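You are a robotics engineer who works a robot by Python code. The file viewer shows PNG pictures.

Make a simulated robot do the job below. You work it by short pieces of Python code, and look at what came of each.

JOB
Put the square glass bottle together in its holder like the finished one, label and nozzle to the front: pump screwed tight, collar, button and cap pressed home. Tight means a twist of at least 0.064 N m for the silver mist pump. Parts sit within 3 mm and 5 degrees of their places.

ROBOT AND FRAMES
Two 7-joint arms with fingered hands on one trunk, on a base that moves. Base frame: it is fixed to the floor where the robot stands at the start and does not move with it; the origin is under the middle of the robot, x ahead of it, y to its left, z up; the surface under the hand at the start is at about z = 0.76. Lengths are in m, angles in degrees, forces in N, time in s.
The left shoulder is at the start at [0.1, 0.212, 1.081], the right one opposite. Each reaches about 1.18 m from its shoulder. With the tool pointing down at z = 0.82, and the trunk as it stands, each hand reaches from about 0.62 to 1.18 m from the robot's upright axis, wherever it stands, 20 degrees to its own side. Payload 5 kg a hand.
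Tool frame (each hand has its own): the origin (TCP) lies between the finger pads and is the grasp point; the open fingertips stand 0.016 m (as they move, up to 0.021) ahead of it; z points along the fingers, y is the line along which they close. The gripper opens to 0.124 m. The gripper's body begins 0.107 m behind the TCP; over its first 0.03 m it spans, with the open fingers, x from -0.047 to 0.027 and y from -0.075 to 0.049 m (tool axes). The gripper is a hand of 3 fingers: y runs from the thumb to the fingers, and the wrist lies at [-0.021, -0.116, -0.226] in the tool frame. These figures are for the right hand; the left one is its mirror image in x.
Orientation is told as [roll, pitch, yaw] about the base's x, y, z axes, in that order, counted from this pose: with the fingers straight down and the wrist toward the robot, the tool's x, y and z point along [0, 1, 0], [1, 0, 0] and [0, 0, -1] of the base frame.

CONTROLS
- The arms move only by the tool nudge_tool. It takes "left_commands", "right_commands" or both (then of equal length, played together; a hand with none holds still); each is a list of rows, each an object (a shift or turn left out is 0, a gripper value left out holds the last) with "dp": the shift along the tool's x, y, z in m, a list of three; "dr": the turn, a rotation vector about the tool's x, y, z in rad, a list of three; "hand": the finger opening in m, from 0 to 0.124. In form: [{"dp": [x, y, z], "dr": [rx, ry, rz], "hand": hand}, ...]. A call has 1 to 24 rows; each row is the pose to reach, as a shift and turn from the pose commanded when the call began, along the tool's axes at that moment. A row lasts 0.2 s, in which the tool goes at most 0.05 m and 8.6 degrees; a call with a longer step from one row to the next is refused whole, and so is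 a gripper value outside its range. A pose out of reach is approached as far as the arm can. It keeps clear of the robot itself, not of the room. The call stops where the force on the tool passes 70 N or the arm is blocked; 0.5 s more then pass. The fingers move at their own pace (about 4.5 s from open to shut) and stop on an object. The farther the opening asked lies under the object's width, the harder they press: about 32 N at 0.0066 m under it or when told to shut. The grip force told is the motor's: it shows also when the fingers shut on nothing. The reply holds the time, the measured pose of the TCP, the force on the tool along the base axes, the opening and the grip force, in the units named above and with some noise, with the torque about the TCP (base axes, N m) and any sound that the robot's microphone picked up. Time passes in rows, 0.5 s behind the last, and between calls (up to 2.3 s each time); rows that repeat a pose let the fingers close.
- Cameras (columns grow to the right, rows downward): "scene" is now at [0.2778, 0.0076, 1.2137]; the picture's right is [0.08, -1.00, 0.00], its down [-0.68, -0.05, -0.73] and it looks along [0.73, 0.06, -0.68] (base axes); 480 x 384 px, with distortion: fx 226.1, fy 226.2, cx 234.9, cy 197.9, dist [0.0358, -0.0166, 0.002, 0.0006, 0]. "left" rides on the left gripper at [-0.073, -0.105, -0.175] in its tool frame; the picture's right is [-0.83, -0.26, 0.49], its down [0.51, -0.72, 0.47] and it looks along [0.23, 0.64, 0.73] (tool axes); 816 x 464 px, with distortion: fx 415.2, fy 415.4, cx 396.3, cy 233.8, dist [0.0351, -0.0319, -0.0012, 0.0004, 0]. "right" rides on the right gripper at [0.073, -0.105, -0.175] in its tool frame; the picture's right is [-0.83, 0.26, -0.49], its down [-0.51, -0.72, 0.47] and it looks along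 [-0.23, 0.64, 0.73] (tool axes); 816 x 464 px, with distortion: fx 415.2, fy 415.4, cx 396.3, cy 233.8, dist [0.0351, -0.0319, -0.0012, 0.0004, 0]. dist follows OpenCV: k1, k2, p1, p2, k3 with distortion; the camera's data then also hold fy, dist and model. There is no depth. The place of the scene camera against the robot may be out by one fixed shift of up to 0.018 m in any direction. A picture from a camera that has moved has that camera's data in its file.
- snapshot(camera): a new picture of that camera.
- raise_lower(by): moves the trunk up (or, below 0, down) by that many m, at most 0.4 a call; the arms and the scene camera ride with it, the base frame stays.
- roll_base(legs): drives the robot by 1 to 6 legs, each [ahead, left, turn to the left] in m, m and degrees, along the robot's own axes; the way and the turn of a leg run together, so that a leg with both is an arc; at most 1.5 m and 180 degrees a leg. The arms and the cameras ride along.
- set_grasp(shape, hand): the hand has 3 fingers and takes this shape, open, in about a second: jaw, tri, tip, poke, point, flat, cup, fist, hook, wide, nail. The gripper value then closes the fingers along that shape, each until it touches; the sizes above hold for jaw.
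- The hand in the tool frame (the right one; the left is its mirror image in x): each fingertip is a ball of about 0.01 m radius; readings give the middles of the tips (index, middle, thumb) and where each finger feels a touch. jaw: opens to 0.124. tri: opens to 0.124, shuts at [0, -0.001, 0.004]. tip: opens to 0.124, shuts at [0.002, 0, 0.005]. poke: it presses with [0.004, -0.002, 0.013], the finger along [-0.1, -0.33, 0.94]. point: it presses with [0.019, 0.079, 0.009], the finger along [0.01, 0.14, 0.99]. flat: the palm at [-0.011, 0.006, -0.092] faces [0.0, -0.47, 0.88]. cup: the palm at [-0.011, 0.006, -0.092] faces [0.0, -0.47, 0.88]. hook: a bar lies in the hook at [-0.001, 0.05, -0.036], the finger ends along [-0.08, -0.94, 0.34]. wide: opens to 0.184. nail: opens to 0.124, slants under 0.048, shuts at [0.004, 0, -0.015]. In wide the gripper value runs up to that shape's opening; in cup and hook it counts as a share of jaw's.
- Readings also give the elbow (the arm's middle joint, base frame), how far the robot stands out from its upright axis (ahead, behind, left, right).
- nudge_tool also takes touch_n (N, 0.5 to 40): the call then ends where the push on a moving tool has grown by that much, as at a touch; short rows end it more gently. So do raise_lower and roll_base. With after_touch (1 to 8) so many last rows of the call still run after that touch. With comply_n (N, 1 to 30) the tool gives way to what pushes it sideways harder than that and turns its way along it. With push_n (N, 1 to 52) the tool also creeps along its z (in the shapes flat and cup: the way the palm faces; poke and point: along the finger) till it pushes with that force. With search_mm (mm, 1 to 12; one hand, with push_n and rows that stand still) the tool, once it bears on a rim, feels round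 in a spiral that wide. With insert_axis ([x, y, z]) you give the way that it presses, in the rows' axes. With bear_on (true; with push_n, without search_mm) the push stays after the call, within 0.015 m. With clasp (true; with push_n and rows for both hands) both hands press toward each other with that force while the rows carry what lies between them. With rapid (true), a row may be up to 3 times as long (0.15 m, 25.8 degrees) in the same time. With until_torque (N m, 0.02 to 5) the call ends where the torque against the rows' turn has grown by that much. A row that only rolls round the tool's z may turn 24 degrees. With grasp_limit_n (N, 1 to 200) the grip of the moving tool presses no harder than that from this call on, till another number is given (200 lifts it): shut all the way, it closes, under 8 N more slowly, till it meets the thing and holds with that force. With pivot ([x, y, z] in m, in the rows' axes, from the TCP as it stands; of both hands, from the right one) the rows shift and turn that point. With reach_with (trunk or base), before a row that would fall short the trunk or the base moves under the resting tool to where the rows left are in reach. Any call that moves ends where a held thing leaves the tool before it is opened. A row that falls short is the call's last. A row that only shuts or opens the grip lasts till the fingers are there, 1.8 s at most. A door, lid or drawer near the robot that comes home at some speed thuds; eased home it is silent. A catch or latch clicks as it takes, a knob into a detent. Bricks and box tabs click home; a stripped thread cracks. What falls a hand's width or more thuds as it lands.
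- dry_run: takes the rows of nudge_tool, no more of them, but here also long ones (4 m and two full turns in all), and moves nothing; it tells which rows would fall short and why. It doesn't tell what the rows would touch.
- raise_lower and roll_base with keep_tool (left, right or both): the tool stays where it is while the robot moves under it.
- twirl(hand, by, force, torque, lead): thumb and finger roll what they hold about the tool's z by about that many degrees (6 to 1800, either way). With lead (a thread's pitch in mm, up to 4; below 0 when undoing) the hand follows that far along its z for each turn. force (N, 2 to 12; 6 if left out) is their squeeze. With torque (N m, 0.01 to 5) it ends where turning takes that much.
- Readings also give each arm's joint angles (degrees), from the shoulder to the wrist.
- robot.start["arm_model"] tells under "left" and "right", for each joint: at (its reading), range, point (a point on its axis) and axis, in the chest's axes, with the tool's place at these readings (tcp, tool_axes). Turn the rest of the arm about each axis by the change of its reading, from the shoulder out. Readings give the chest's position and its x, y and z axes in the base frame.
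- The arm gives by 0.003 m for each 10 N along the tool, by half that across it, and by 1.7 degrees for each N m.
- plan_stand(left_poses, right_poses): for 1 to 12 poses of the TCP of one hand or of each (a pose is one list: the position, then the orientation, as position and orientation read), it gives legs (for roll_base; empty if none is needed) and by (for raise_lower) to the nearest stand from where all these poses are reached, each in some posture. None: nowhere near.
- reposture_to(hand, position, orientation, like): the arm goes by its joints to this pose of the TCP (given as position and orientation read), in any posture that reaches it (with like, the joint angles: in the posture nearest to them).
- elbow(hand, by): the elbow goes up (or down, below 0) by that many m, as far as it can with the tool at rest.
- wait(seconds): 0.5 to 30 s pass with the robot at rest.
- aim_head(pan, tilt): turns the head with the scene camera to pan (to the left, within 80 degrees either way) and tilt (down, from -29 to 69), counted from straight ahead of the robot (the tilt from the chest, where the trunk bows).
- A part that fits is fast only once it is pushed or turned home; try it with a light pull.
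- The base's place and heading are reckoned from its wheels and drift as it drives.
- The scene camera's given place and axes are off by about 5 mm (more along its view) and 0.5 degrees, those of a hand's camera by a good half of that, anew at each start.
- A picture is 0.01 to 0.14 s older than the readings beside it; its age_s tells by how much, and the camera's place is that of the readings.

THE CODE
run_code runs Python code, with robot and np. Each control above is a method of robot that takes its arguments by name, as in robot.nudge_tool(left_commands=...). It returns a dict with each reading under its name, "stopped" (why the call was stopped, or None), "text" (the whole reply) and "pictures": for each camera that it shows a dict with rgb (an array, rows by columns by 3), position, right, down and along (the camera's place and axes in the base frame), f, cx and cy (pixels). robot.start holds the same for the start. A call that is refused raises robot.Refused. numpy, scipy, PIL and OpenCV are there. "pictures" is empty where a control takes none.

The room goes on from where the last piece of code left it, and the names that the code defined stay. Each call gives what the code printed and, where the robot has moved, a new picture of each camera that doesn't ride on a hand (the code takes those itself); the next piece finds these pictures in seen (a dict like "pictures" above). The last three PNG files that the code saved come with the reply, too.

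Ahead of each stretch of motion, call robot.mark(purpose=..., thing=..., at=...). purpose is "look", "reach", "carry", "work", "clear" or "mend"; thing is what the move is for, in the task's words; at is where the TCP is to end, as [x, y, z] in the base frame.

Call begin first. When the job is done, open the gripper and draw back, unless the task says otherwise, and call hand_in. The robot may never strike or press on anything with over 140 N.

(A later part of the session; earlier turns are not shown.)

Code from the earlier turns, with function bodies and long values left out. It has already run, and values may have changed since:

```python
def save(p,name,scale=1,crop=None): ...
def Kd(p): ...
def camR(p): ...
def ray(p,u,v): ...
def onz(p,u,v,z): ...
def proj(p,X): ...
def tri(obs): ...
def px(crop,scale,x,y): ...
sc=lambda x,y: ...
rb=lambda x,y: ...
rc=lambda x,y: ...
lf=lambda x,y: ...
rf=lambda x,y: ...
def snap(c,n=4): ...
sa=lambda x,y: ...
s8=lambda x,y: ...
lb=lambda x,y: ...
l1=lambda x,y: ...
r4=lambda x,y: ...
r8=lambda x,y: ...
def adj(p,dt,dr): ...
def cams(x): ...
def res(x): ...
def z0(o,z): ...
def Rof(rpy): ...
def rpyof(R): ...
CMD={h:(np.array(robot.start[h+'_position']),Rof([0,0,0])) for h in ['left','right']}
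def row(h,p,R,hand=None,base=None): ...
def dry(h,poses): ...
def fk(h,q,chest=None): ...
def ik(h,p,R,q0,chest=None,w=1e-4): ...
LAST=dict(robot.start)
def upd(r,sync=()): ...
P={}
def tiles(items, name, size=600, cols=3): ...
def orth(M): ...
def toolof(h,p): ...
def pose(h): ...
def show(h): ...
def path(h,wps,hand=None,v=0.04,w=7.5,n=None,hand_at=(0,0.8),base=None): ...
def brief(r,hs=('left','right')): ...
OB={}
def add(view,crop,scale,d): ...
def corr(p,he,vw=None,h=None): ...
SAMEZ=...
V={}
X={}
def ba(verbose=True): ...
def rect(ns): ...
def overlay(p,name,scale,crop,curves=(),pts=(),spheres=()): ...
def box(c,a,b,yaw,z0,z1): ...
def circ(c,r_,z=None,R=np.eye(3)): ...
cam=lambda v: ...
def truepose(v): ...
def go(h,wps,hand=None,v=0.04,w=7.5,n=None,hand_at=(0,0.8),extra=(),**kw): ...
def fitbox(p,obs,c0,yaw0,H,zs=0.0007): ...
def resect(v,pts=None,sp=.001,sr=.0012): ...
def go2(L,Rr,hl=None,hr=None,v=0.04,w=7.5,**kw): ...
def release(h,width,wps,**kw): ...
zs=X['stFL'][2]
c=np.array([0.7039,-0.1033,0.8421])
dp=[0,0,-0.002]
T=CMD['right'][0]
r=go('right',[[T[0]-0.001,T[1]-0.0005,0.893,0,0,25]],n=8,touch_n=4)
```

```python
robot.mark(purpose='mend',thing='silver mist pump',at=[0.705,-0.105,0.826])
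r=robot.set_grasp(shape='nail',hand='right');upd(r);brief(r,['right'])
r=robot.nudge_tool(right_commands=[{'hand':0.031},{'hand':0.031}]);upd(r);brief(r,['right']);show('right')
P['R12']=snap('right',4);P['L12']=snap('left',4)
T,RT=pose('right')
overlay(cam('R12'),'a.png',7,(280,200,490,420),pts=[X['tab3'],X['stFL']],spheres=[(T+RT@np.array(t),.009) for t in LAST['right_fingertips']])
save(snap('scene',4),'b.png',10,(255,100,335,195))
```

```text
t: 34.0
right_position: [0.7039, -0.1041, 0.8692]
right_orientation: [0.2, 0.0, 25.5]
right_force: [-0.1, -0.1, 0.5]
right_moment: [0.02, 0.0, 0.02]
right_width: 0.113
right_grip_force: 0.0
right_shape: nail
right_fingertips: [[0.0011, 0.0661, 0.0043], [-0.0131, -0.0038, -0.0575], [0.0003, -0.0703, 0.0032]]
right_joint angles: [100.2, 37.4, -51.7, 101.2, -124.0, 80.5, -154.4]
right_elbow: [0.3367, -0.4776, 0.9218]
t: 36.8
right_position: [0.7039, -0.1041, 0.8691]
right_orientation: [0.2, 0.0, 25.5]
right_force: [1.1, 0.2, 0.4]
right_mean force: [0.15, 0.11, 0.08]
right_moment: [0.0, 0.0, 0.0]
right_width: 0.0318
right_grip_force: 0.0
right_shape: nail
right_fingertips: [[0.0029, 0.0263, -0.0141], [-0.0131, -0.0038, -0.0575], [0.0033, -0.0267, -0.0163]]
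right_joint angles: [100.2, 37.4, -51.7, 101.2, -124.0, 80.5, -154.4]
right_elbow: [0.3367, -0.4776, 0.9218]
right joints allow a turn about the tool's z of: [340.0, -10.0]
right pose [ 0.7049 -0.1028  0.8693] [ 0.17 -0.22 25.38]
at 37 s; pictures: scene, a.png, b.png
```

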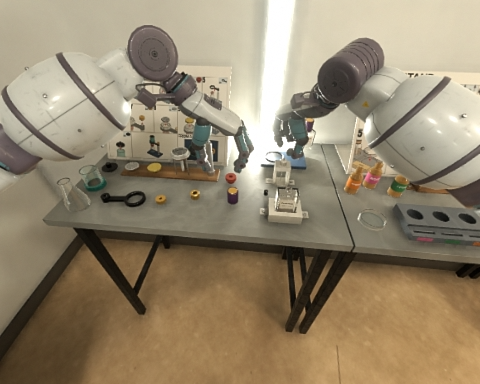

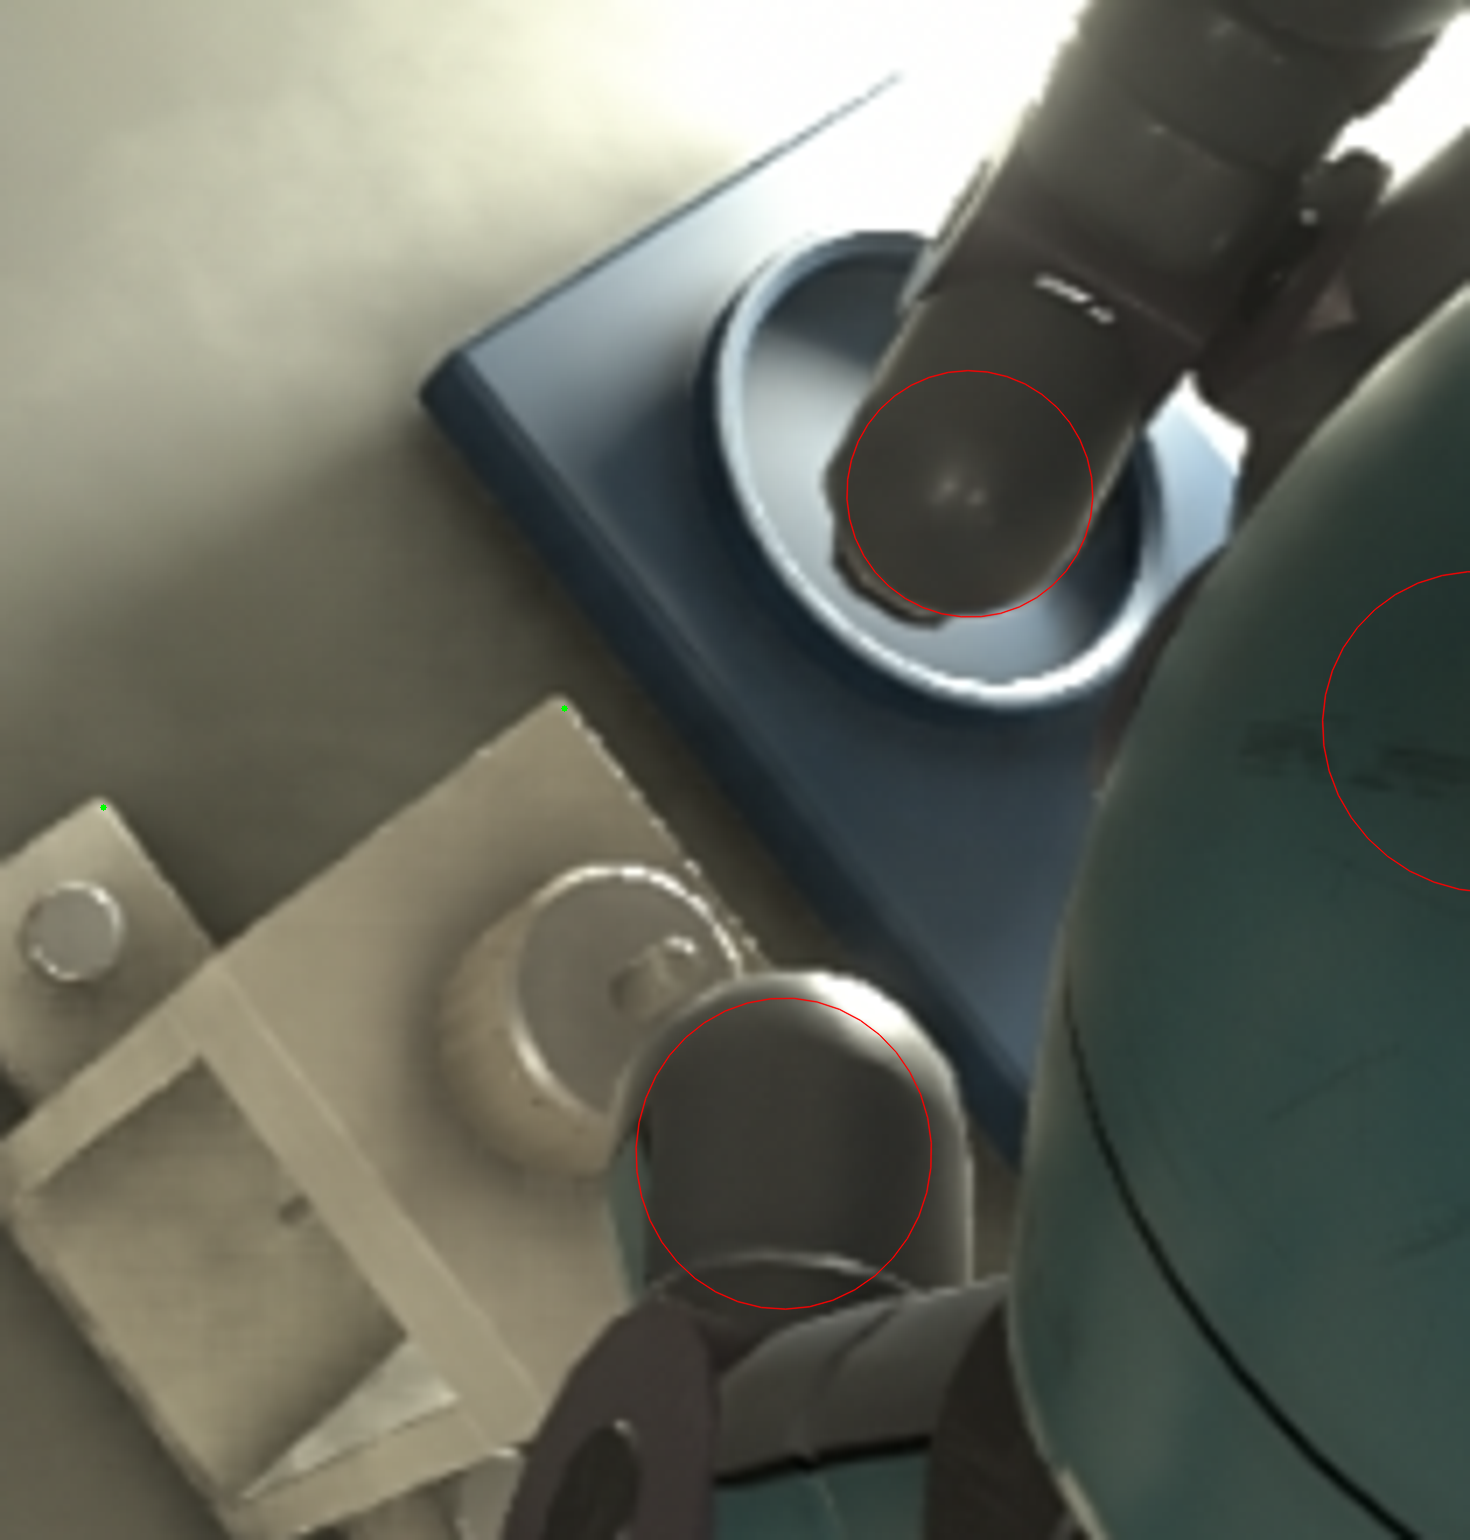

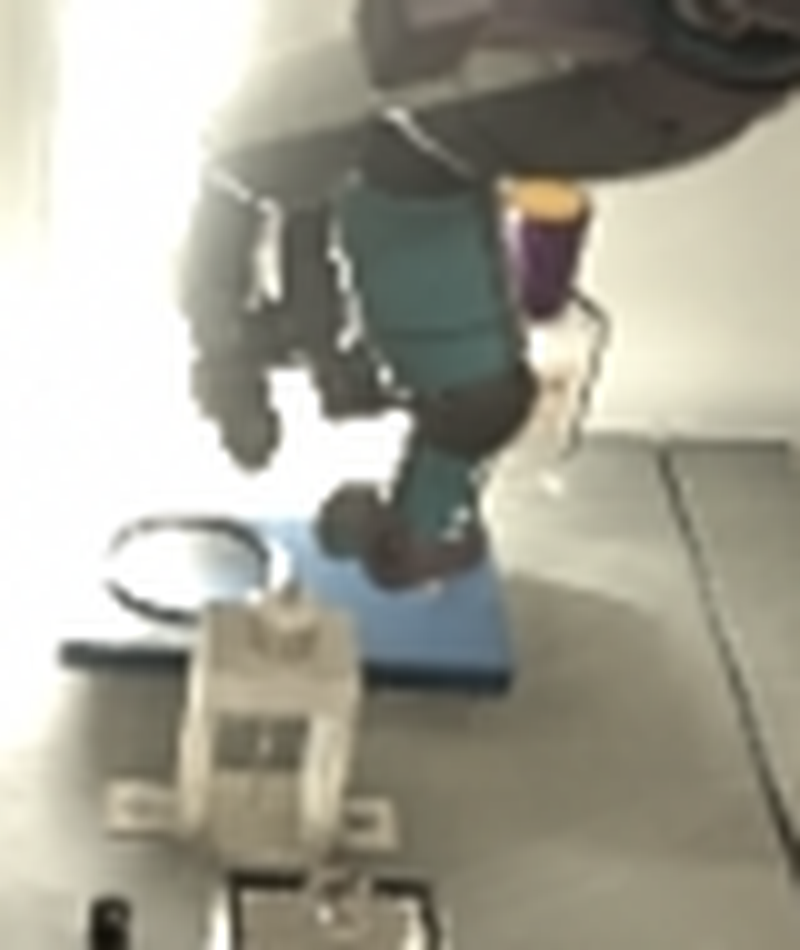

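```python
add('R12',(280,200),7,dict(stFL=(558,692),tab3=(100,793),sscrL=(71,931),stNL=(217,958),b1=(458,350)))
resect('R12'); CMD['right']=truepose('R12')
c=onz(V['R12'],*px((280,200),7,634,992),0.8421); print(c)
g=c-Rof([0,0,25])@[0.0032,-0.0002,0]; print(g)
r=go('right',[[g[0],g[1],0.848,0,0,25],[g[0],g[1],0.827,0,0,25]],hand=0.028,n=7,touch_n=3)
r=robot.nudge_tool(right_commands=[{}]*6,push_n=2.5);upd(r);brief(r,['right']);show('right')
P['R13']=snap('right',4)
T,RT=pose('right')
overlay(cam('R13'),'a.png',7,(280,200,490,420),pts=[X['tab3'],X['stFL']],spheres=[(T+RT@np.array(t),.009) for t in LAST['right_fingertips']])
```

```text
R12 corr [-0.3 -1.2 -1.  -0.3  0.4  0.4] cost 8.4 [ 0.7046 -0.104   0.8683] [ 0.16 -0.19 25.41]
[ 0.7034 -0.1036  0.8421]
[ 0.7049 -0.1064  0.8421]
t: 39.0
right_position: [0.7045, -0.1069, 0.8274]
right_orientation: [0.3, -0.2, 25.0]
right_force: [0.1, 0.8, 0.6]
right_moment: [0.02, 0.03, 0.0]
right_width: 0.0274
right_grip_force: 0.1
right_shape: nail
right_fingertips: [[0.0041, 0.0246, -0.0134], [-0.0131, -0.0038, -0.0575], [0.0032, -0.0253, -0.0161]]
right_joint angles: [97.3, 38.1, -52.9, 101.2, -126.2, 77.3, -154.0]
right_elbow: [0.3268, -0.4862, 0.9069]
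right joints allow a turn about the tool's z of: [340.0, -10.0]
right pose [ 0.7061 -0.1045  0.8272] [ 0.17 -0.1  24.98]
t: 40.6
right_position: [0.7052, -0.1059, 0.8229]
right_orientation: [0.3, -0.1, 24.9]
right_force: [0.3, 0.5, 0.8]
right_mean force: [0.31, -0.05, 0.73]
right_moment: [0.01, 0.0, 0.03]
right_width: 0.029
right_grip_force: 0.0
right_shape: nail
right_fingertips: [[0.0035, 0.0241, -0.0153], [-0.0131, -0.0038, -0.0575], [0.0032, -0.0253, -0.0161]]
right_touch: [[0.0084, 0.0183, -0.0045], -, [-0.002, -0.0172, -0.0048]]
right_joint angles: [97.0, 38.1, -53.1, 101.1, -126.4, 76.9, -154.0]
right_elbow: [0.3255, -0.4828, 0.9032]
right joints allow a turn about the tool's z of: [340.0, -10.0]
right pose [ 0.704  -0.1068  0.8225] [ 0.26 -0.11 24.87]
at 41 s; pictures: scene, a.png
```

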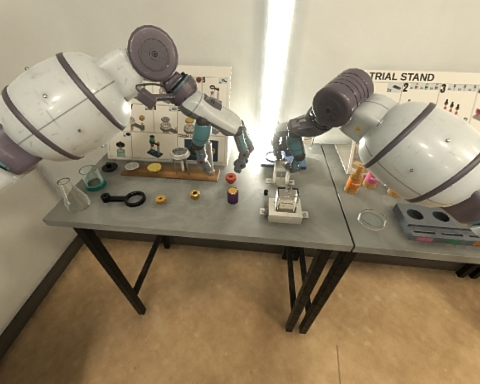

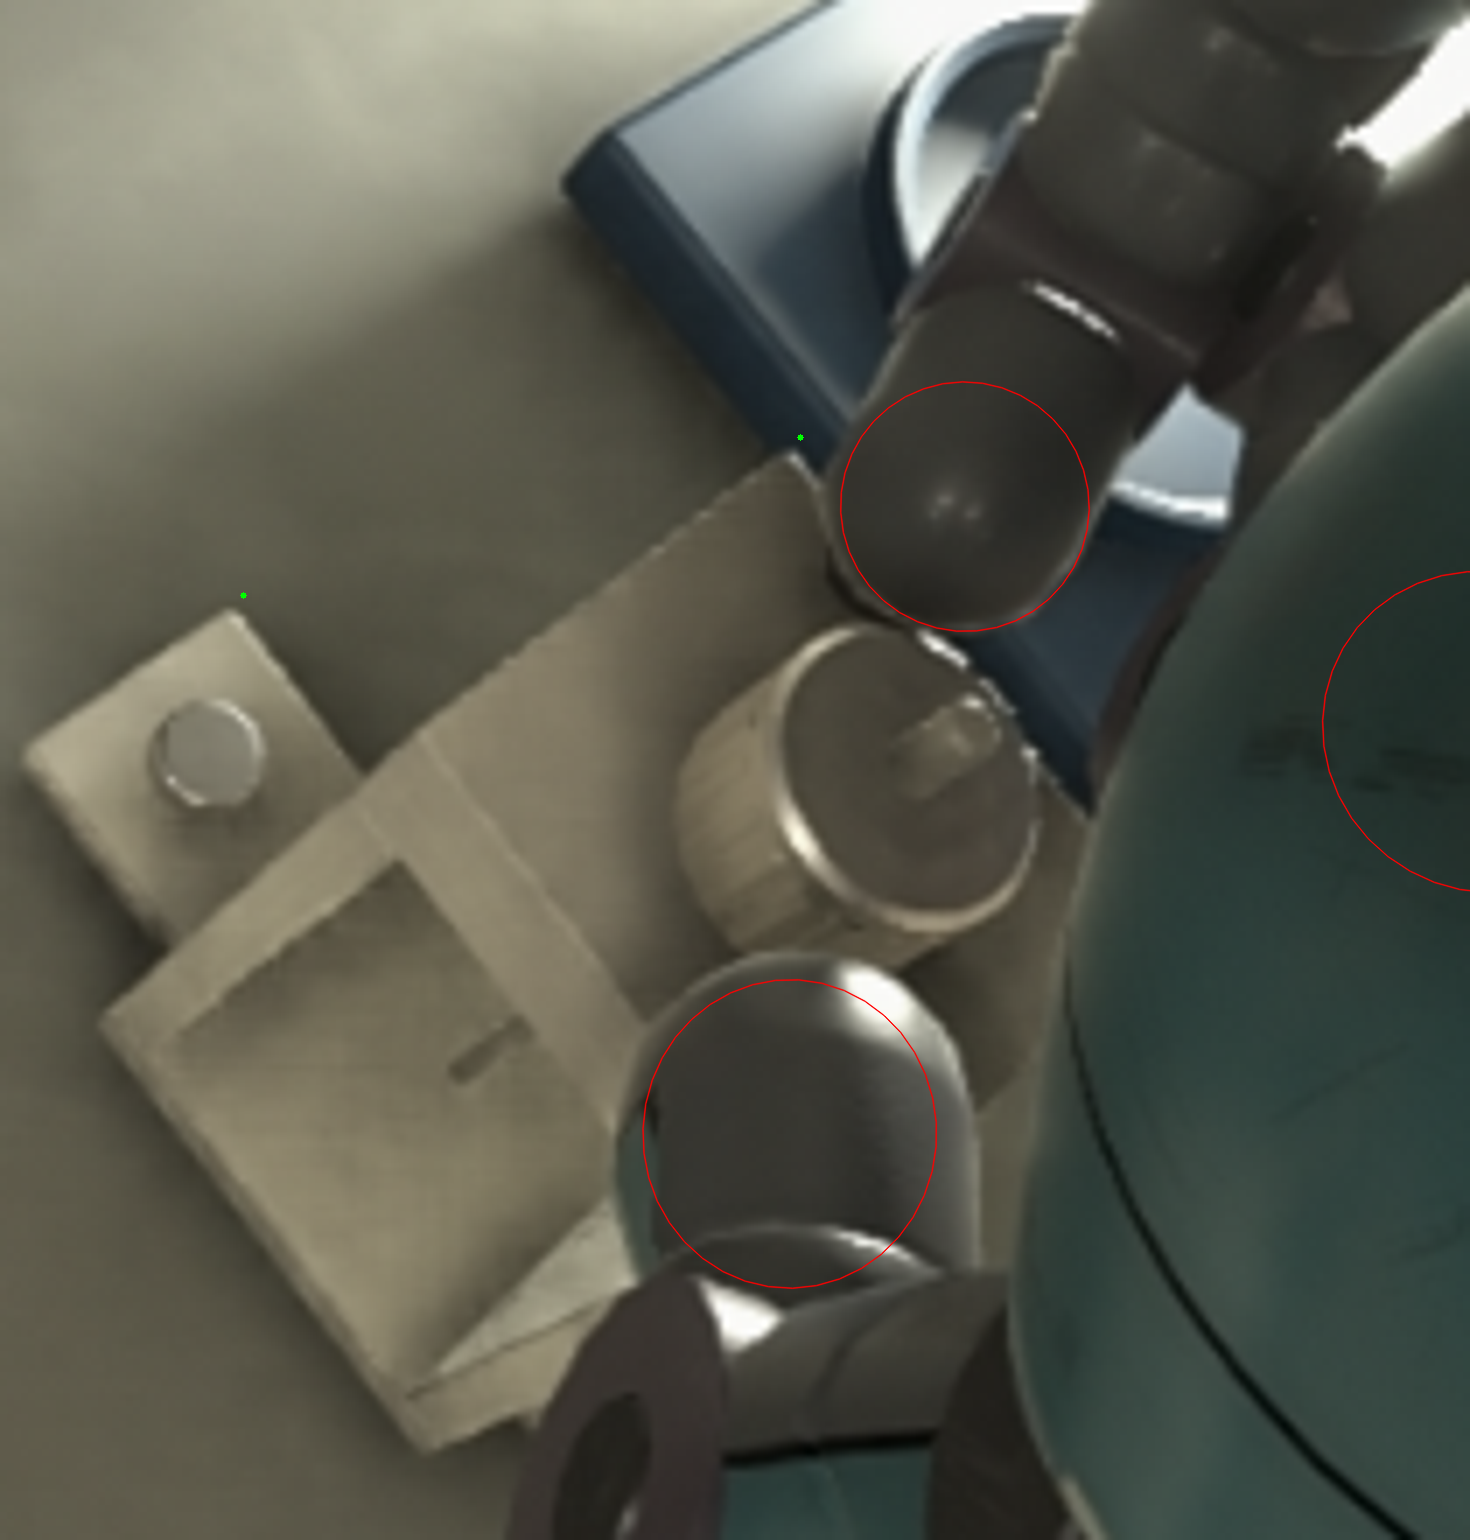

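```python
r=robot.nudge_tool(right_commands=[{'hand':0.0}]*3,push_n=2,grasp_limit_n=7);upd(r);brief(r,['right']);show('right')
P['R14']=snap('right',4)
overlay(cam('R14'),'a.png',7,(280,230,470,420),pts=[X['tab3'],X['stFL'],X['tube']])
```

```text
t: 42.5
right_position: [0.7052, -0.1054, 0.8233]
right_orientation: [0.3, -0.1, 25.1]
right_force: [0.5, -0.3, 0.9]
right_mean force: [0.83, -0.22, 1.26]
right_moment: [0.01, -0.01, -0.01]
right_width: 0.0155
right_grip_force: 6.6
right_shape: nail
right_fingertips: [[0.0049, 0.0169, -0.0142], [-0.0137, -0.0049, -0.0671], [0.0038, -0.0199, -0.0176]]
right_touch: [[0.0049, 0.01, -0.0128], -, [0.0037, -0.0112, -0.0175]]
right_joint angles: [97.0, 38.1, -53.1, 101.1, -126.4, 76.9, -154.0]
right_elbow: [0.3255, -0.4828, 0.9032]
right joints allow a turn about the tool's z of: [340.0, -10.0]
right pose [ 0.7061 -0.1054  0.8231] [ 0.22 -0.2  24.95]
at 42 s; pictures: scene, a.png
```

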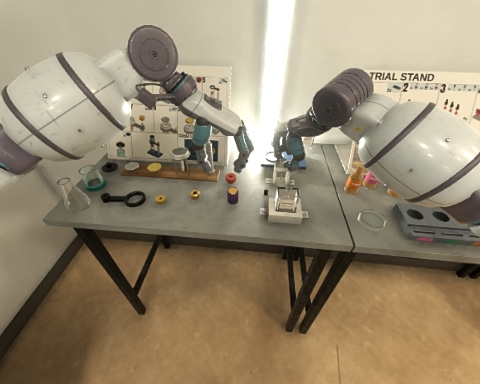

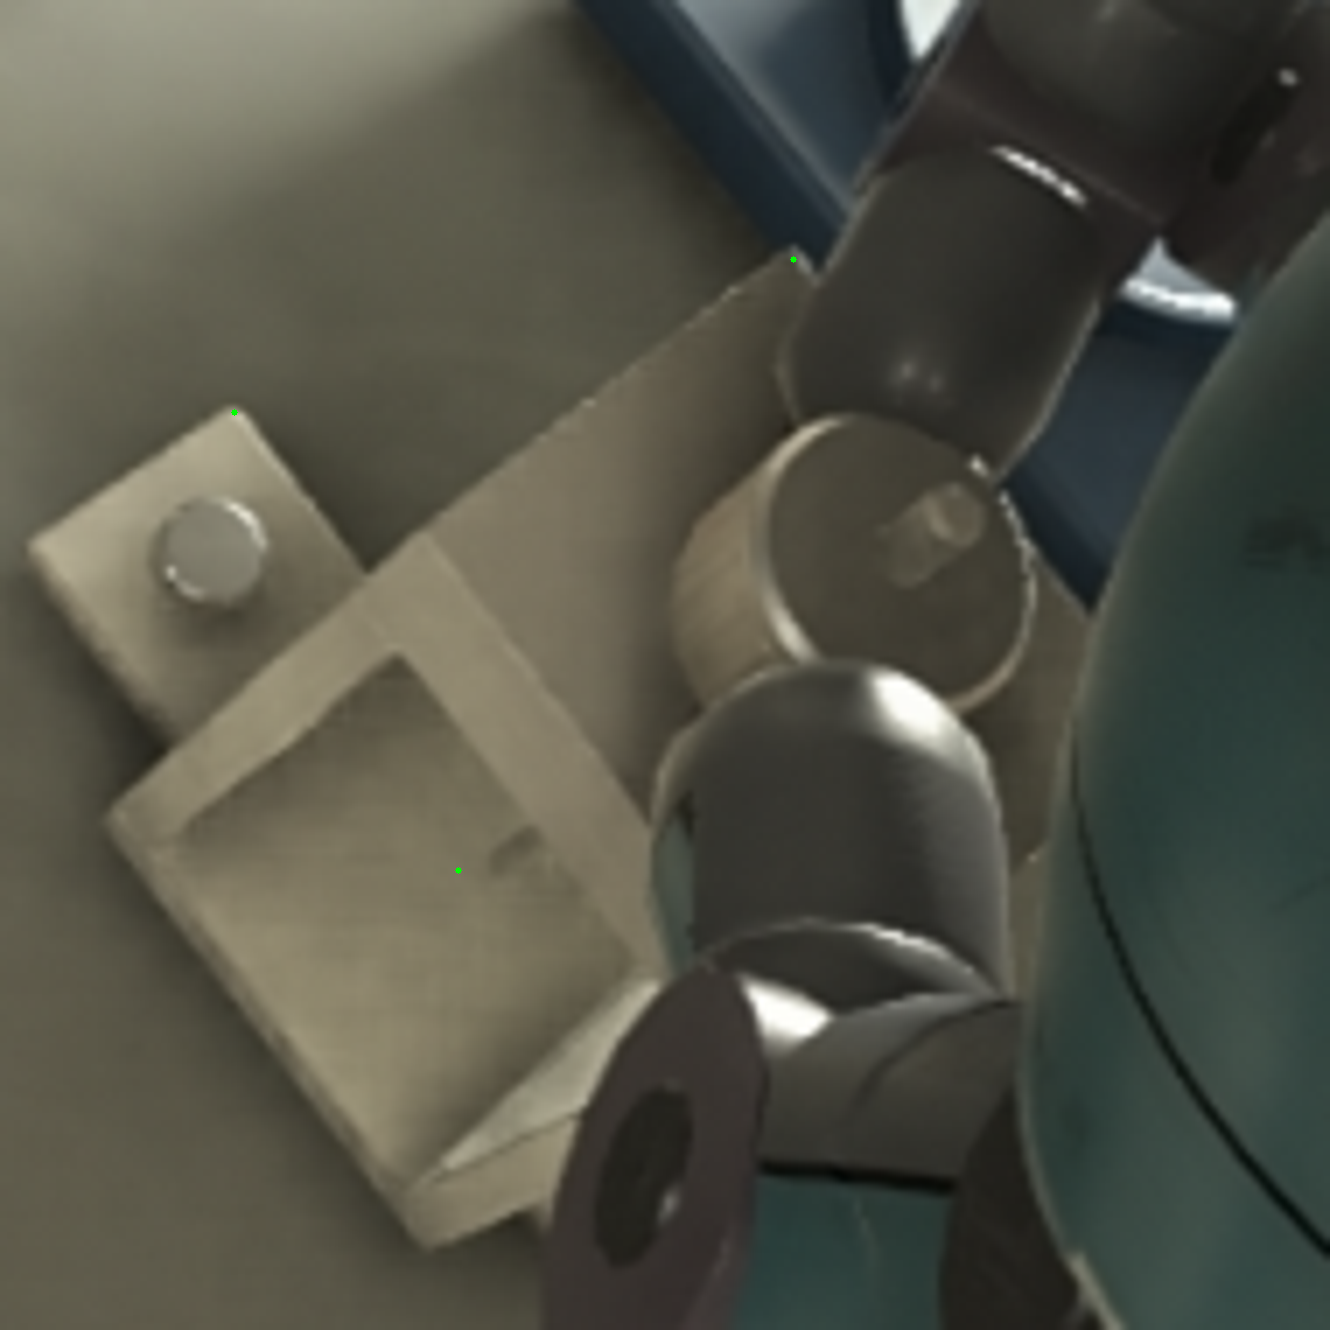

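```python
CMD['right']=(np.array([0.7052,-0.1057,0.8230]),Rof([0.25,-0.12,25]))
robot.mark(purpose='carry',thing='silver mist pump',at=[0.571,-0.109,0.838])
r=go('right',[[0.7052,-0.1057,0.868,0.25,-0.12,25]],n=8)
P['R15']=snap('right',4)
overlay(cam('R15'),'a.png',7,(280,230,470,420),pts=[X['tab3'],X['stFL']])
```

```text
t: 44.6
right_position: [0.7052, -0.1063, 0.8671]
right_orientation: [0.3, -0.1, 25.1]
right_force: [0.3, 0.4, -0.1]
right_moment: [-0.02, -0.02, 0.01]
right_width: 0.0153
right_grip_force: 7.0
right_shape: nail
right_fingertips: [[0.0049, 0.0169, -0.0142], [-0.0135, -0.0039, -0.0697], [0.0038, -0.0199, -0.0176]]
right_touch: [[0.0039, 0.0104, -0.0144], -, [0.0036, -0.0109, -0.0168]]
right_joint angles: [100.4, 37.8, -52.3, 101.1, -124.0, 80.1, -153.9]
right_elbow: [0.3353, -0.4842, 0.9304]
right joints allow a turn about the tool's z of: [340.0, -10.0]
right pose [ 0.7063 -0.1057  0.8673] [ 0.24 -0.09 24.84]
at 45 s; pictures: scene, a.png
```

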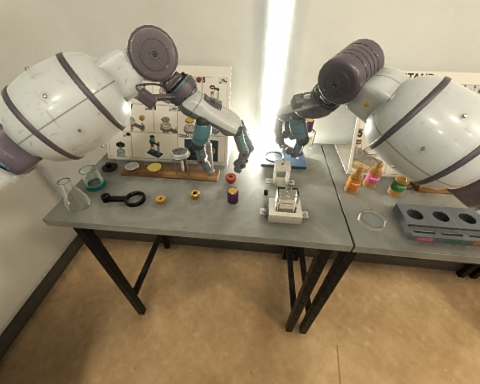

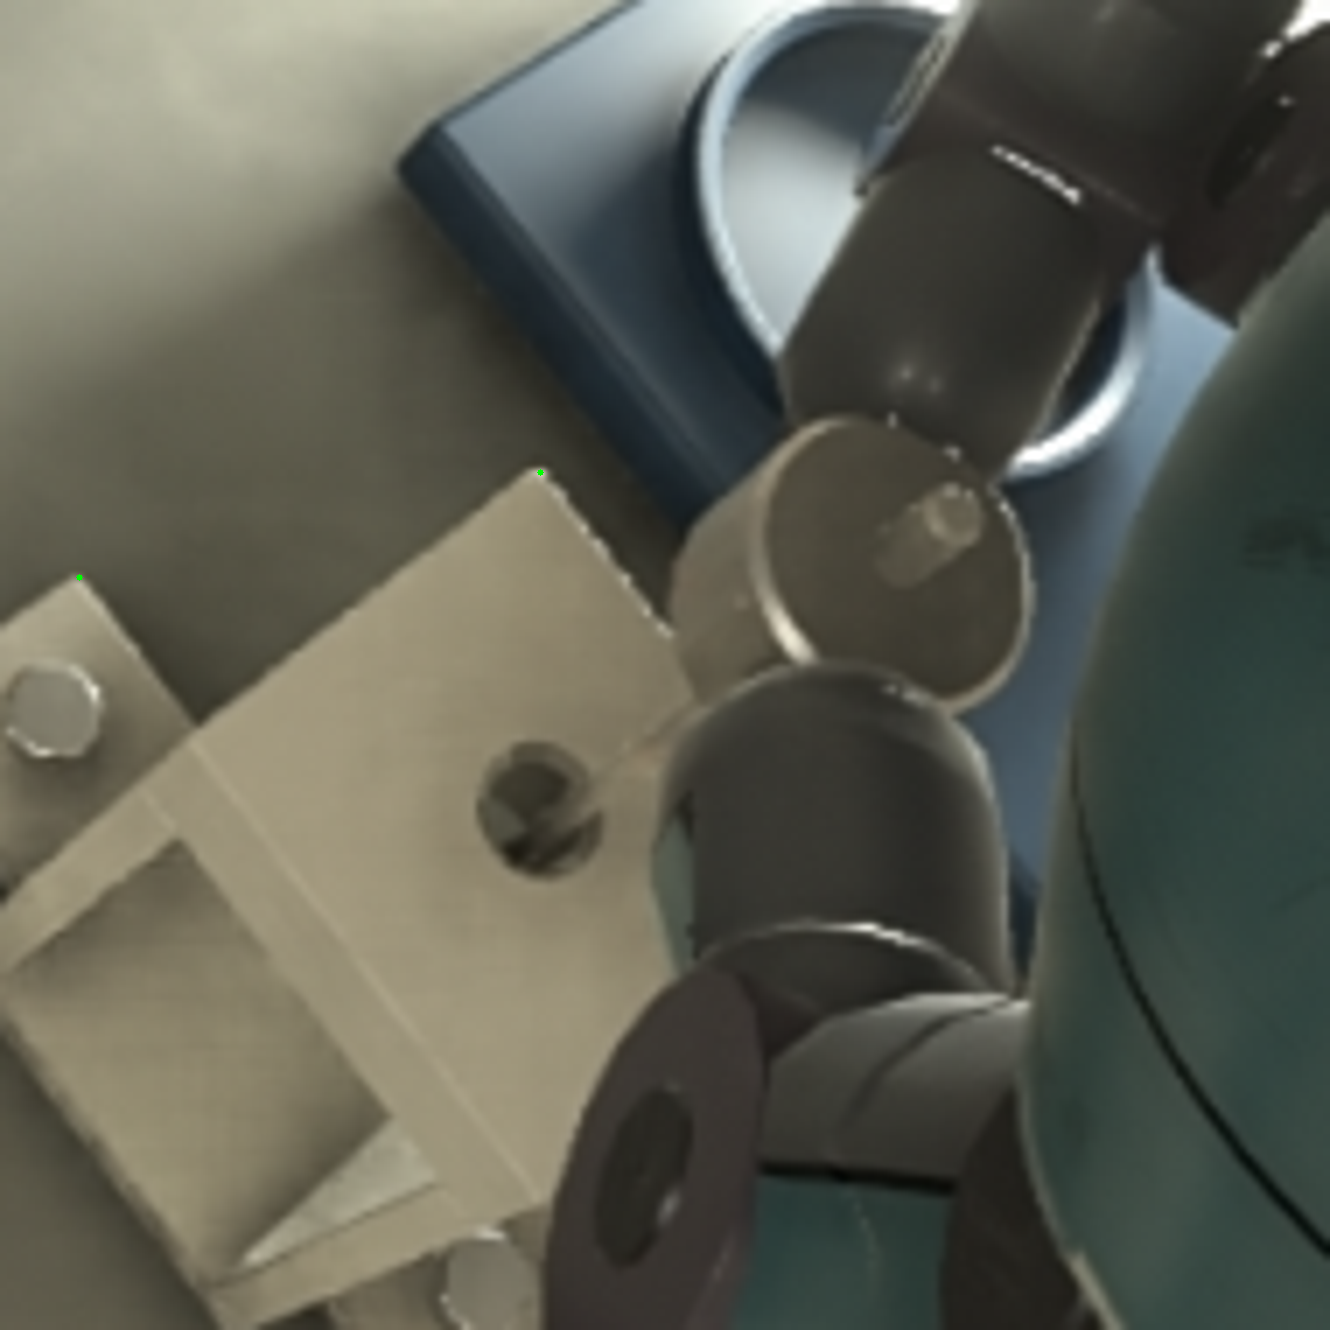

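```python
NK=np.array([0.5693,-0.1053,0.8495])
g=NK-Rof([0,0,25])@[0.002,-0.0007,0];print(g)
r=go('right',[[0.7052,-0.1057,0.893,0,0,25],[0.66,-0.106,0.92,0,0,25],[g[0],g[1],0.913,0,0,25]],v=0.02)
P['R16']=snap('right',6);P['L16']=snap('left',6)
save(P['R16'],'a.png',6,(210,250,450,464))
save(P['L16'],'b.png',7,(330,20,510,230))
```

```text
[ 0.5708 -0.1068  0.8495]
t: 47.3
right_position: [0.5697, -0.1059, 0.9115]
right_orientation: [-0.3, 0.0, 24.9]
right_force: [0.1, 0.5, -1.0]
right_moment: [-0.02, -0.03, 0.0]
right_width: 0.0153
right_grip_force: 6.9
right_shape: nail
right_fingertips: [[0.0049, 0.0169, -0.0142], [-0.0135, -0.0039, -0.0697], [0.0038, -0.0199, -0.0176]]
right_touch: [[0.0039, 0.0091, -0.0148], -, [0.0036, -0.0112, -0.0165]]
right_joint angles: [99.6, 45.0, -49.4, 122.3, -120.8, 89.1, -141.6]
right_elbow: [0.3008, -0.5313, 0.9406]
right joints allow a turn about the tool's z of: [320.0, -20.0]
right pose [ 0.5697 -0.1064  0.9112] [-0.28  0.02 24.89]
at 47 s; pictures: scene, a.png, b.png
```

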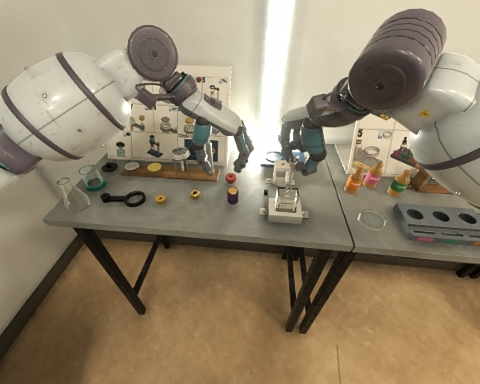

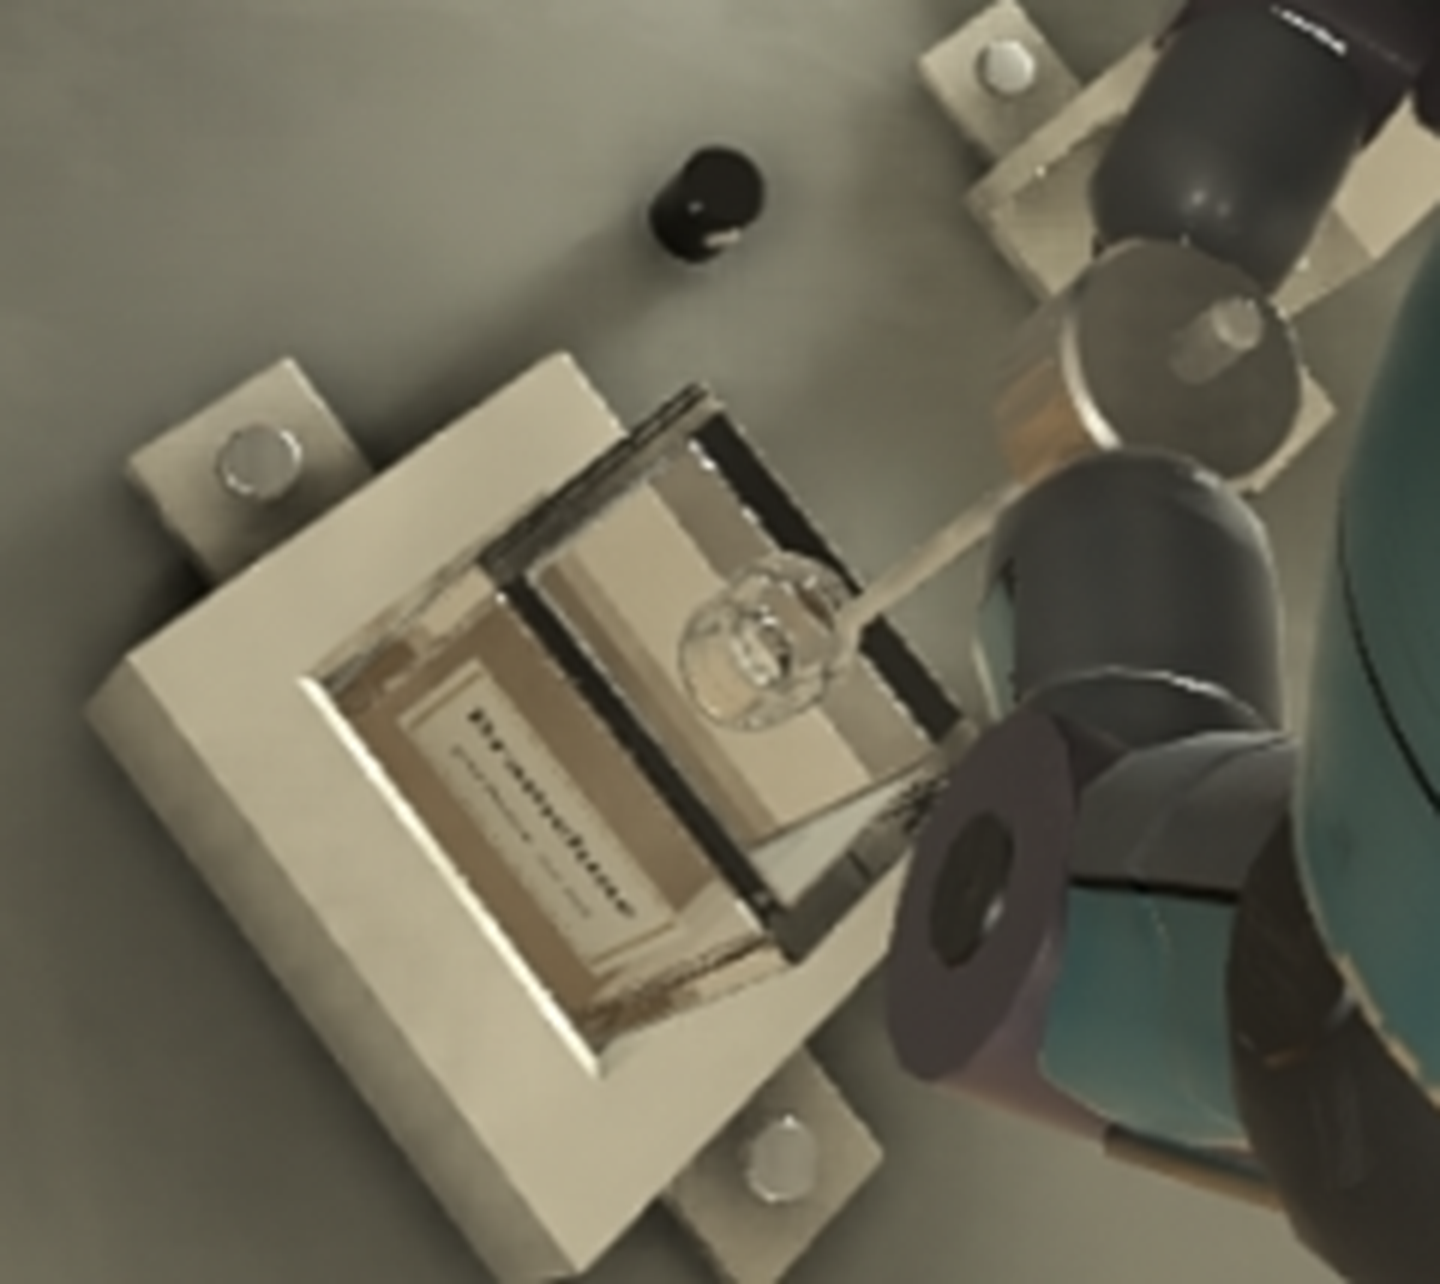

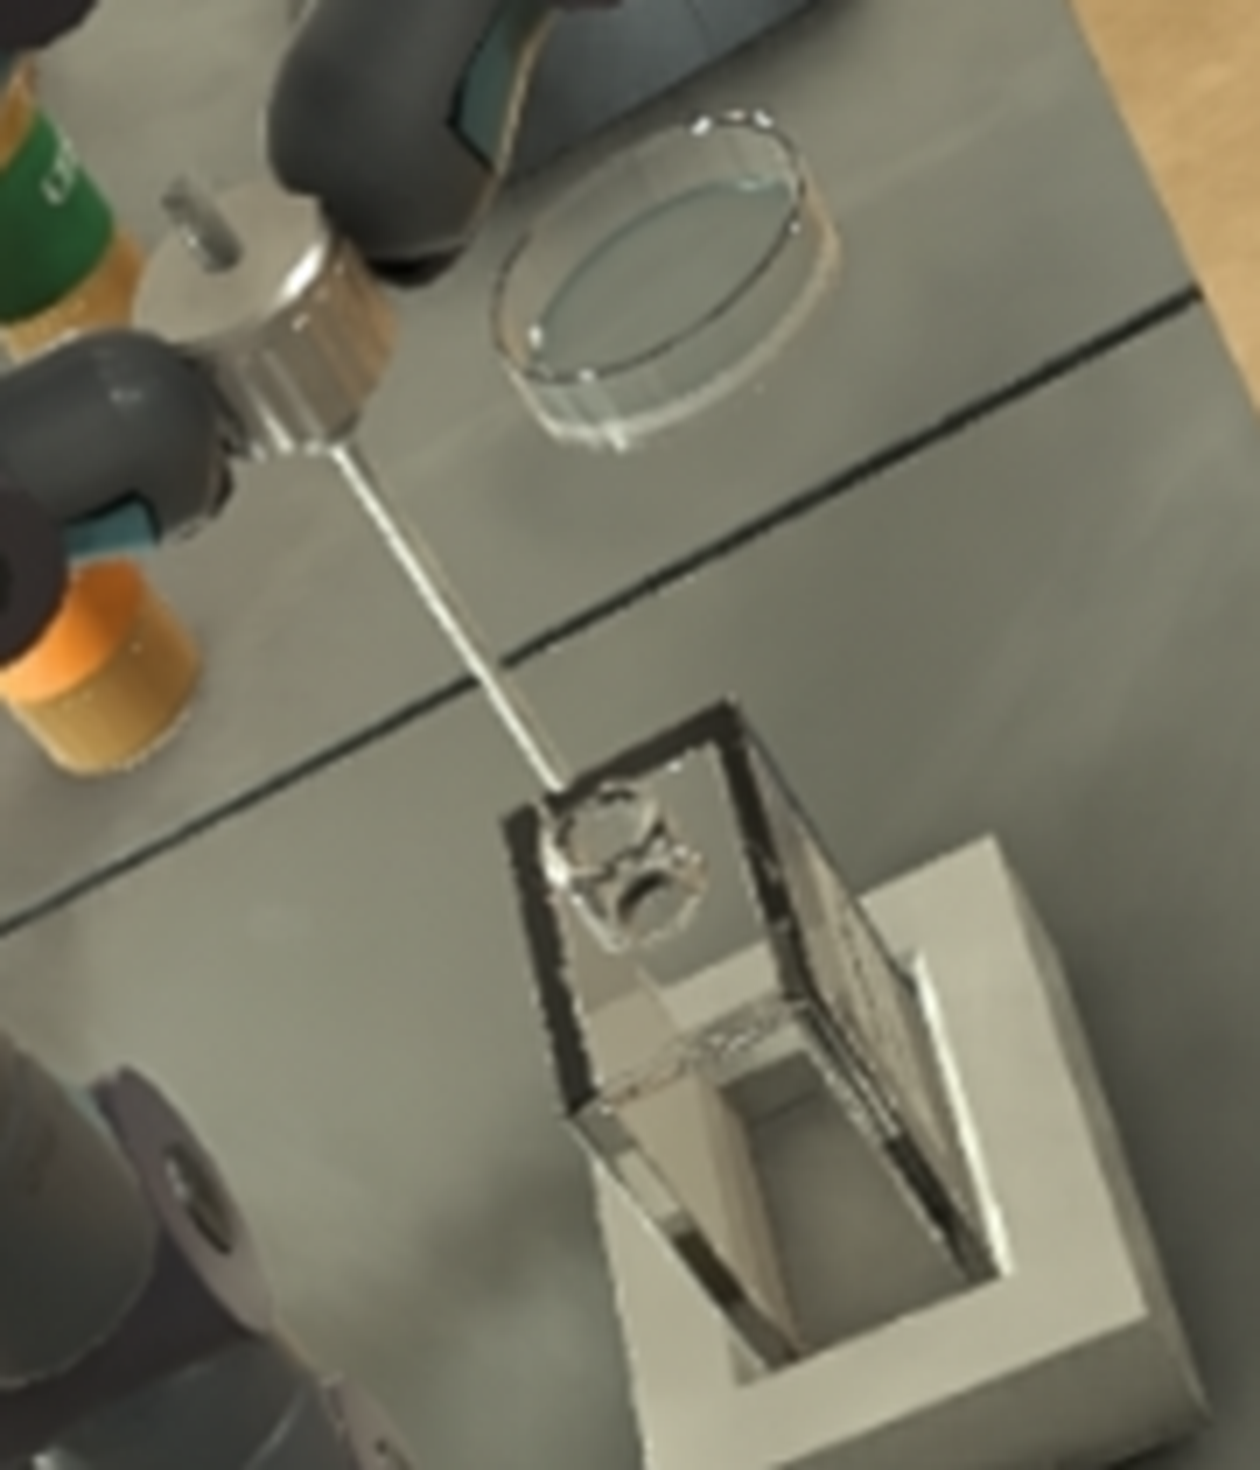

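```python
add('R16',(210,250),6,dict(hFL=(562,347),hNL=(128,657),hNR=(580,1273),ht3=(288,353),ht4=(122,463),hscrL=(259,461),hscrR=(783,1158),ht1=(886,1155),pNL=(298,677),pNR=(600,1082),tab4=(916,62),sscrL=(1007,67),button=(722,188),
   qFL=(700,379),qNL=(474,558),qNR=(770,932),neck2=(793,621)))
add('L16',(330,20),7,dict(hNR=(993,829),hNL=(1149,1310),pNL=(1013,1271),pFL=(741,1385),qFR=(499,818),qNR=(732,694),qNL=(808,997),qFL=(568,1117),neck2=(604,831)))
add('L8',(390,110),9,dict(qNR=(403,78),qFR=(103,238),qFL=(192,624),qNL=(499,470)))
SAMEZ.append(['qFL','qFR','qNR','qNL'])
ba(['neck2','button','cap','stFL','tab1','hFL'])
cq=rect(['q'+s for s in ['FL','FR','NR','NL']]);ch=rect(['h'+s for s in ['FL','FR','NR','NL']])
a=lambda x,y:(V['R16'],)+px((210,250),6,x,y);b=lambda x,y:(V['L16'],)+px((330,20),7,x,y)
st=tri([a(1236,321),b(182,196)]);tp=tri([a(1186,362),b(228,259)]);print('stem',st,'top',tp)
def plane(o1,o2):
    o,d1=ray(*o1);_,d2=ray(*o2);n=np.cross(d1,d2);n/=np.linalg.norm(n);return n,n@o
n1,d1=plane(a(1010,497),a(862,610));n2,d2=plane(b(342,449),b(567,788))
for z in [0.93,0.916,0.89,0.855]: print(np.linalg.solve([n1,n2,[0,0,1]],[d1,d2,z]))
o,d=ray(*b(568,790));print('tip',o+d*(d1-n1@o)/(n1@d))
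print(truepose('R16')[0],rpyof(truepose('R16')[1]))
```

```text
cost 183.87347159572118 HE mm/mrad [-2.1  4.2  1.7 -2.   1.8 -5.5 -2.2  4.2  1.6  2.4  1.1 -0.7 -0.5 -0.5  0.9] sd [0.5 0.5 0.8 1.4 1.3 1.3 0.6 0.6 0.8 1.6 1.5 1.4]
L0 [-0.2 -0.1  0.5 -0.8 -0.2  0.4] rms 0.23
L1 [ 0.7  0.7 -0.2  1.  -1.2 -0.1] rms 0.27
L16 [ 0.1  0.1 -0.2  0.6 -0.3  0.1] rms 0.42
L2 [ 0.1  0.2  0.  -0.9 -0.2  1.7] rms 0.29
L3 [-1.1 -0.6  0.3 -0.7  0.4 -1.3] rms 0.38
L4 [ 0.3  0.5 -0.1  0.6 -0.   0.7] rms 0.28
L5 [-0.5 -0.9  0.4 -0.1  0.4 -0.6] rms 0.31
L6 [-0.5  0.3 -0.3  0.3  0.1 -0.3] rms 0.18
L8 [ 0.1  0.  -0.5  0.8 -0.7 -0.1] rms 0.41
R0 [ 0.1  0.1 -0.1  0.1 -0.1 -0.7] rms 0.25
R1 [ 0.6  0.  -0.1  0.1 -0.3  1.5] rms 0.35
R10 [-1.   0.2 -0.4  0.   0.1  0.1] rms 0.04
R12 [-0.3 -0.8 -0.4 -0.4  0.4  0.2] rms 0.33
R16 [ 0.8 -0.3  1.   0.5 -0.8 -0.9] rms 0.48
R8 [ 0.3  0.4  0.3 -0.3  0.4  0. ] rms 0.25
tab1 [ 0.7145 -0.1473  0.7635] [0.5 0.5 1. ] 0.2
stFL [ 0.7246 -0.0819  0.8286] [0.5 0.4 0.9] 0.4
stNL [ 0.6849 -0.0808  0.8284] [0.4 0.4 0.9] 1.0
button [ 0.6442 -0.0577  0.7737] [0.4 0.4 1. ] 0.7
hFL [ 0.6022 -0.0631  0.786 ] [0.4 0.4 0.9] 0.5
cap [0.61   0.0365 0.7987] [0.4 0.4 1. ] 0.3
hscrL [ 0.5705 -0.0501  0.7667] [0.4 0.4 1. ] 1.1
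pc [ 0.7571 -0.3193  0.7638] [1.1 0.7 1.5] 1.1
qFL [ 0.5843 -0.0783  0.8399] [0.5 0.5 0.9] 1.0
qNL [ 0.5541 -0.0779  0.8399] [0.4 0.6 1. ] 1.8
qNR [ 0.5525 -0.1259  0.8409] [0.5 0.5 1. ] 1.5
neck2 [ 0.569  -0.1037  0.852 ] [0.5 0.5 1. ] 0.6
c [ 0.5688 -0.1027  0.8402] len x 0.03099158997754585 yaw -3.122899158317862 len y 0.049286010871401914 yaw -1.0918484513005478
c [ 0.5689 -0.1042  0.7861] len x 0.06417815022756734 yaw -1.6685978580530623 len y 0.0838945720082907 yaw -1.7810819290963462
stem (array([ 0.5674, -0.1028,  0.9387]), [array([-0.3,  0.2]), array([-0.3, -0. ])]) top (array([ 0.5672, -0.1033,  0.9312]), [array([-0.1,  0.1]), array([-0.1, -0. ])])
[ 0.5682 -0.1035  0.93  ]
[ 0.5685 -0.1042  0.916 ]
[ 0.5692 -0.1054  0.89  ]
[ 0.5701 -0.107   0.855 ]
tip [ 0.5701 -0.107   0.8565]
[ 0.5705 -0.1067  0.9122] [-0.2734 -0.0329 24.8388]
at 47 s; pictures: none, as the robot has not moved
```

```python
add('R16',(210,250),6,dict(qNR=(797,964)))
del OB['qNL']['L8'],OB['qNL']['L16']
ba(['neck2','qFL','qNR'])
cq=rect(['q'+s for s in ['FL','FR','NR','NL']])
st=tri([a(1236,321),b(182,196)]);tp=tri([a(1186,362),b(228,259)]);print('stem',st,'top',tp)
n1,d1=plane(a(1010,497),a(862,610));n2,d2=plane(b(346,447),b(570,786))
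for z in [0.93,0.916,0.89,0.855]: print(np.linalg.solve([n1,n2,[0,0,1]],[d1,d2,z]))
tip=np.linalg.solve([n1,n2,[0,0,1]],[d1,d2,.8555])
cv=[circ(cq,.0075),circ(cq,.0075,cq[2]+.012),circ(tp[0],.0104),np.array([tp[0],tip])]+box(cq,.031,.0514,-1.8,cq[2],cq[2])
overlay(V['R16'],'a.png',8,(280,280,440,420),curves=cv)
overlay(V['L16'],'b.png',8,(340,35,460,190),curves=cv)
print(truepose('R16')[0],rpyof(truepose('R16')[1]))
```

```text
cost 146.1952971821803 HE mm/mrad [-2.   4.   1.6 -1.3  1.8 -6.2 -1.8  3.8  1.8  3.1  2.5 -1.1 -0.6 -0.3  0.7] sd [0.5 0.5 0.8 1.4 1.3 1.3 0.6 0.6 0.8 1.6 1.5 1.4]
L0 [-0.2 -0.1  0.4 -0.7 -0.2  0.4] rms 0.23
L1 [ 0.6  0.7 -0.3  1.4 -1.  -0.2] rms 0.28
L16 [ 0.1  0.3  0.   0.3 -0.1  0.1] rms 0.16
L2 [ 0.1  0.2 -0.1 -0.7 -0.1  1.7] rms 0.29
L3 [-1.1 -0.6  0.4 -0.8  0.4 -1.4] rms 0.38
L4 [ 0.4  0.5 -0.   0.6  0.   0.6] rms 0.28
L5 [-0.5 -1.1  0.4 -0.1  0.  -0.6] rms 0.31
L6 [-0.5  0.2 -0.3  0.3  0.1 -0.2] rms 0.19
L8 [ 0.2  0.1 -0.4  0.6 -0.1  0.2] rms 0.25
R0 [ 0.2  0.1 -0.   0.2 -0.1 -0.7] rms 0.25
R1 [ 0.5  0.1 -0.1  0.4 -0.   1.4] rms 0.35
R10 [-0.9  0.2 -0.4  0.   0.1  0.1] rms 0.04
R12 [-0.2 -0.9 -0.4 -0.5  0.4  0.2] rms 0.34
R16 [ 0.7 -0.3  0.6  0.3 -1.8 -0.9] rms 0.24
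R8 [ 0.4  0.4  0.4 -0.4  0.5  0.1] rms 0.26
hscrL [ 0.5705 -0.0502  0.7668] [0.4 0.4 1. ] 1.1
pc [ 0.7572 -0.3193  0.764 ] [1.1 0.7 1.5] 1.1
qFL [ 0.5846 -0.0786  0.8395] [0.4 0.4 0.9] 0.4
qNR [ 0.5528 -0.1296  0.8396] [0.4 0.5 0.9] 0.2
neck2 [ 0.5688 -0.1037  0.8521] [0.5 0.4 1. ] 0.2
c [ 0.5687 -0.1042  0.8395] len x 0.03169649993547293 yaw -0.5660494874769255 len y 0.05131872563888229 yaw -0.05356988865059774
stem (array([ 0.5673, -0.1028,  0.9388]), [array([ 0.5, -0.3]), array([0.4, 0.1])]) top (array([ 0.5671, -0.1033,  0.9313]), [array([ 0.6, -0.4]), array([0.6, 0.1])])
[ 0.5679 -0.1035  0.93  ]
[ 0.5682 -0.1041  0.916 ]
[ 0.5689 -0.1054  0.89  ]
[ 0.5698 -0.107   0.855 ]
[ 0.5704 -0.1067  0.9118] [-0.3089 -0.0827 24.8425]
at 47 s; pictures: a.png, b.png
```

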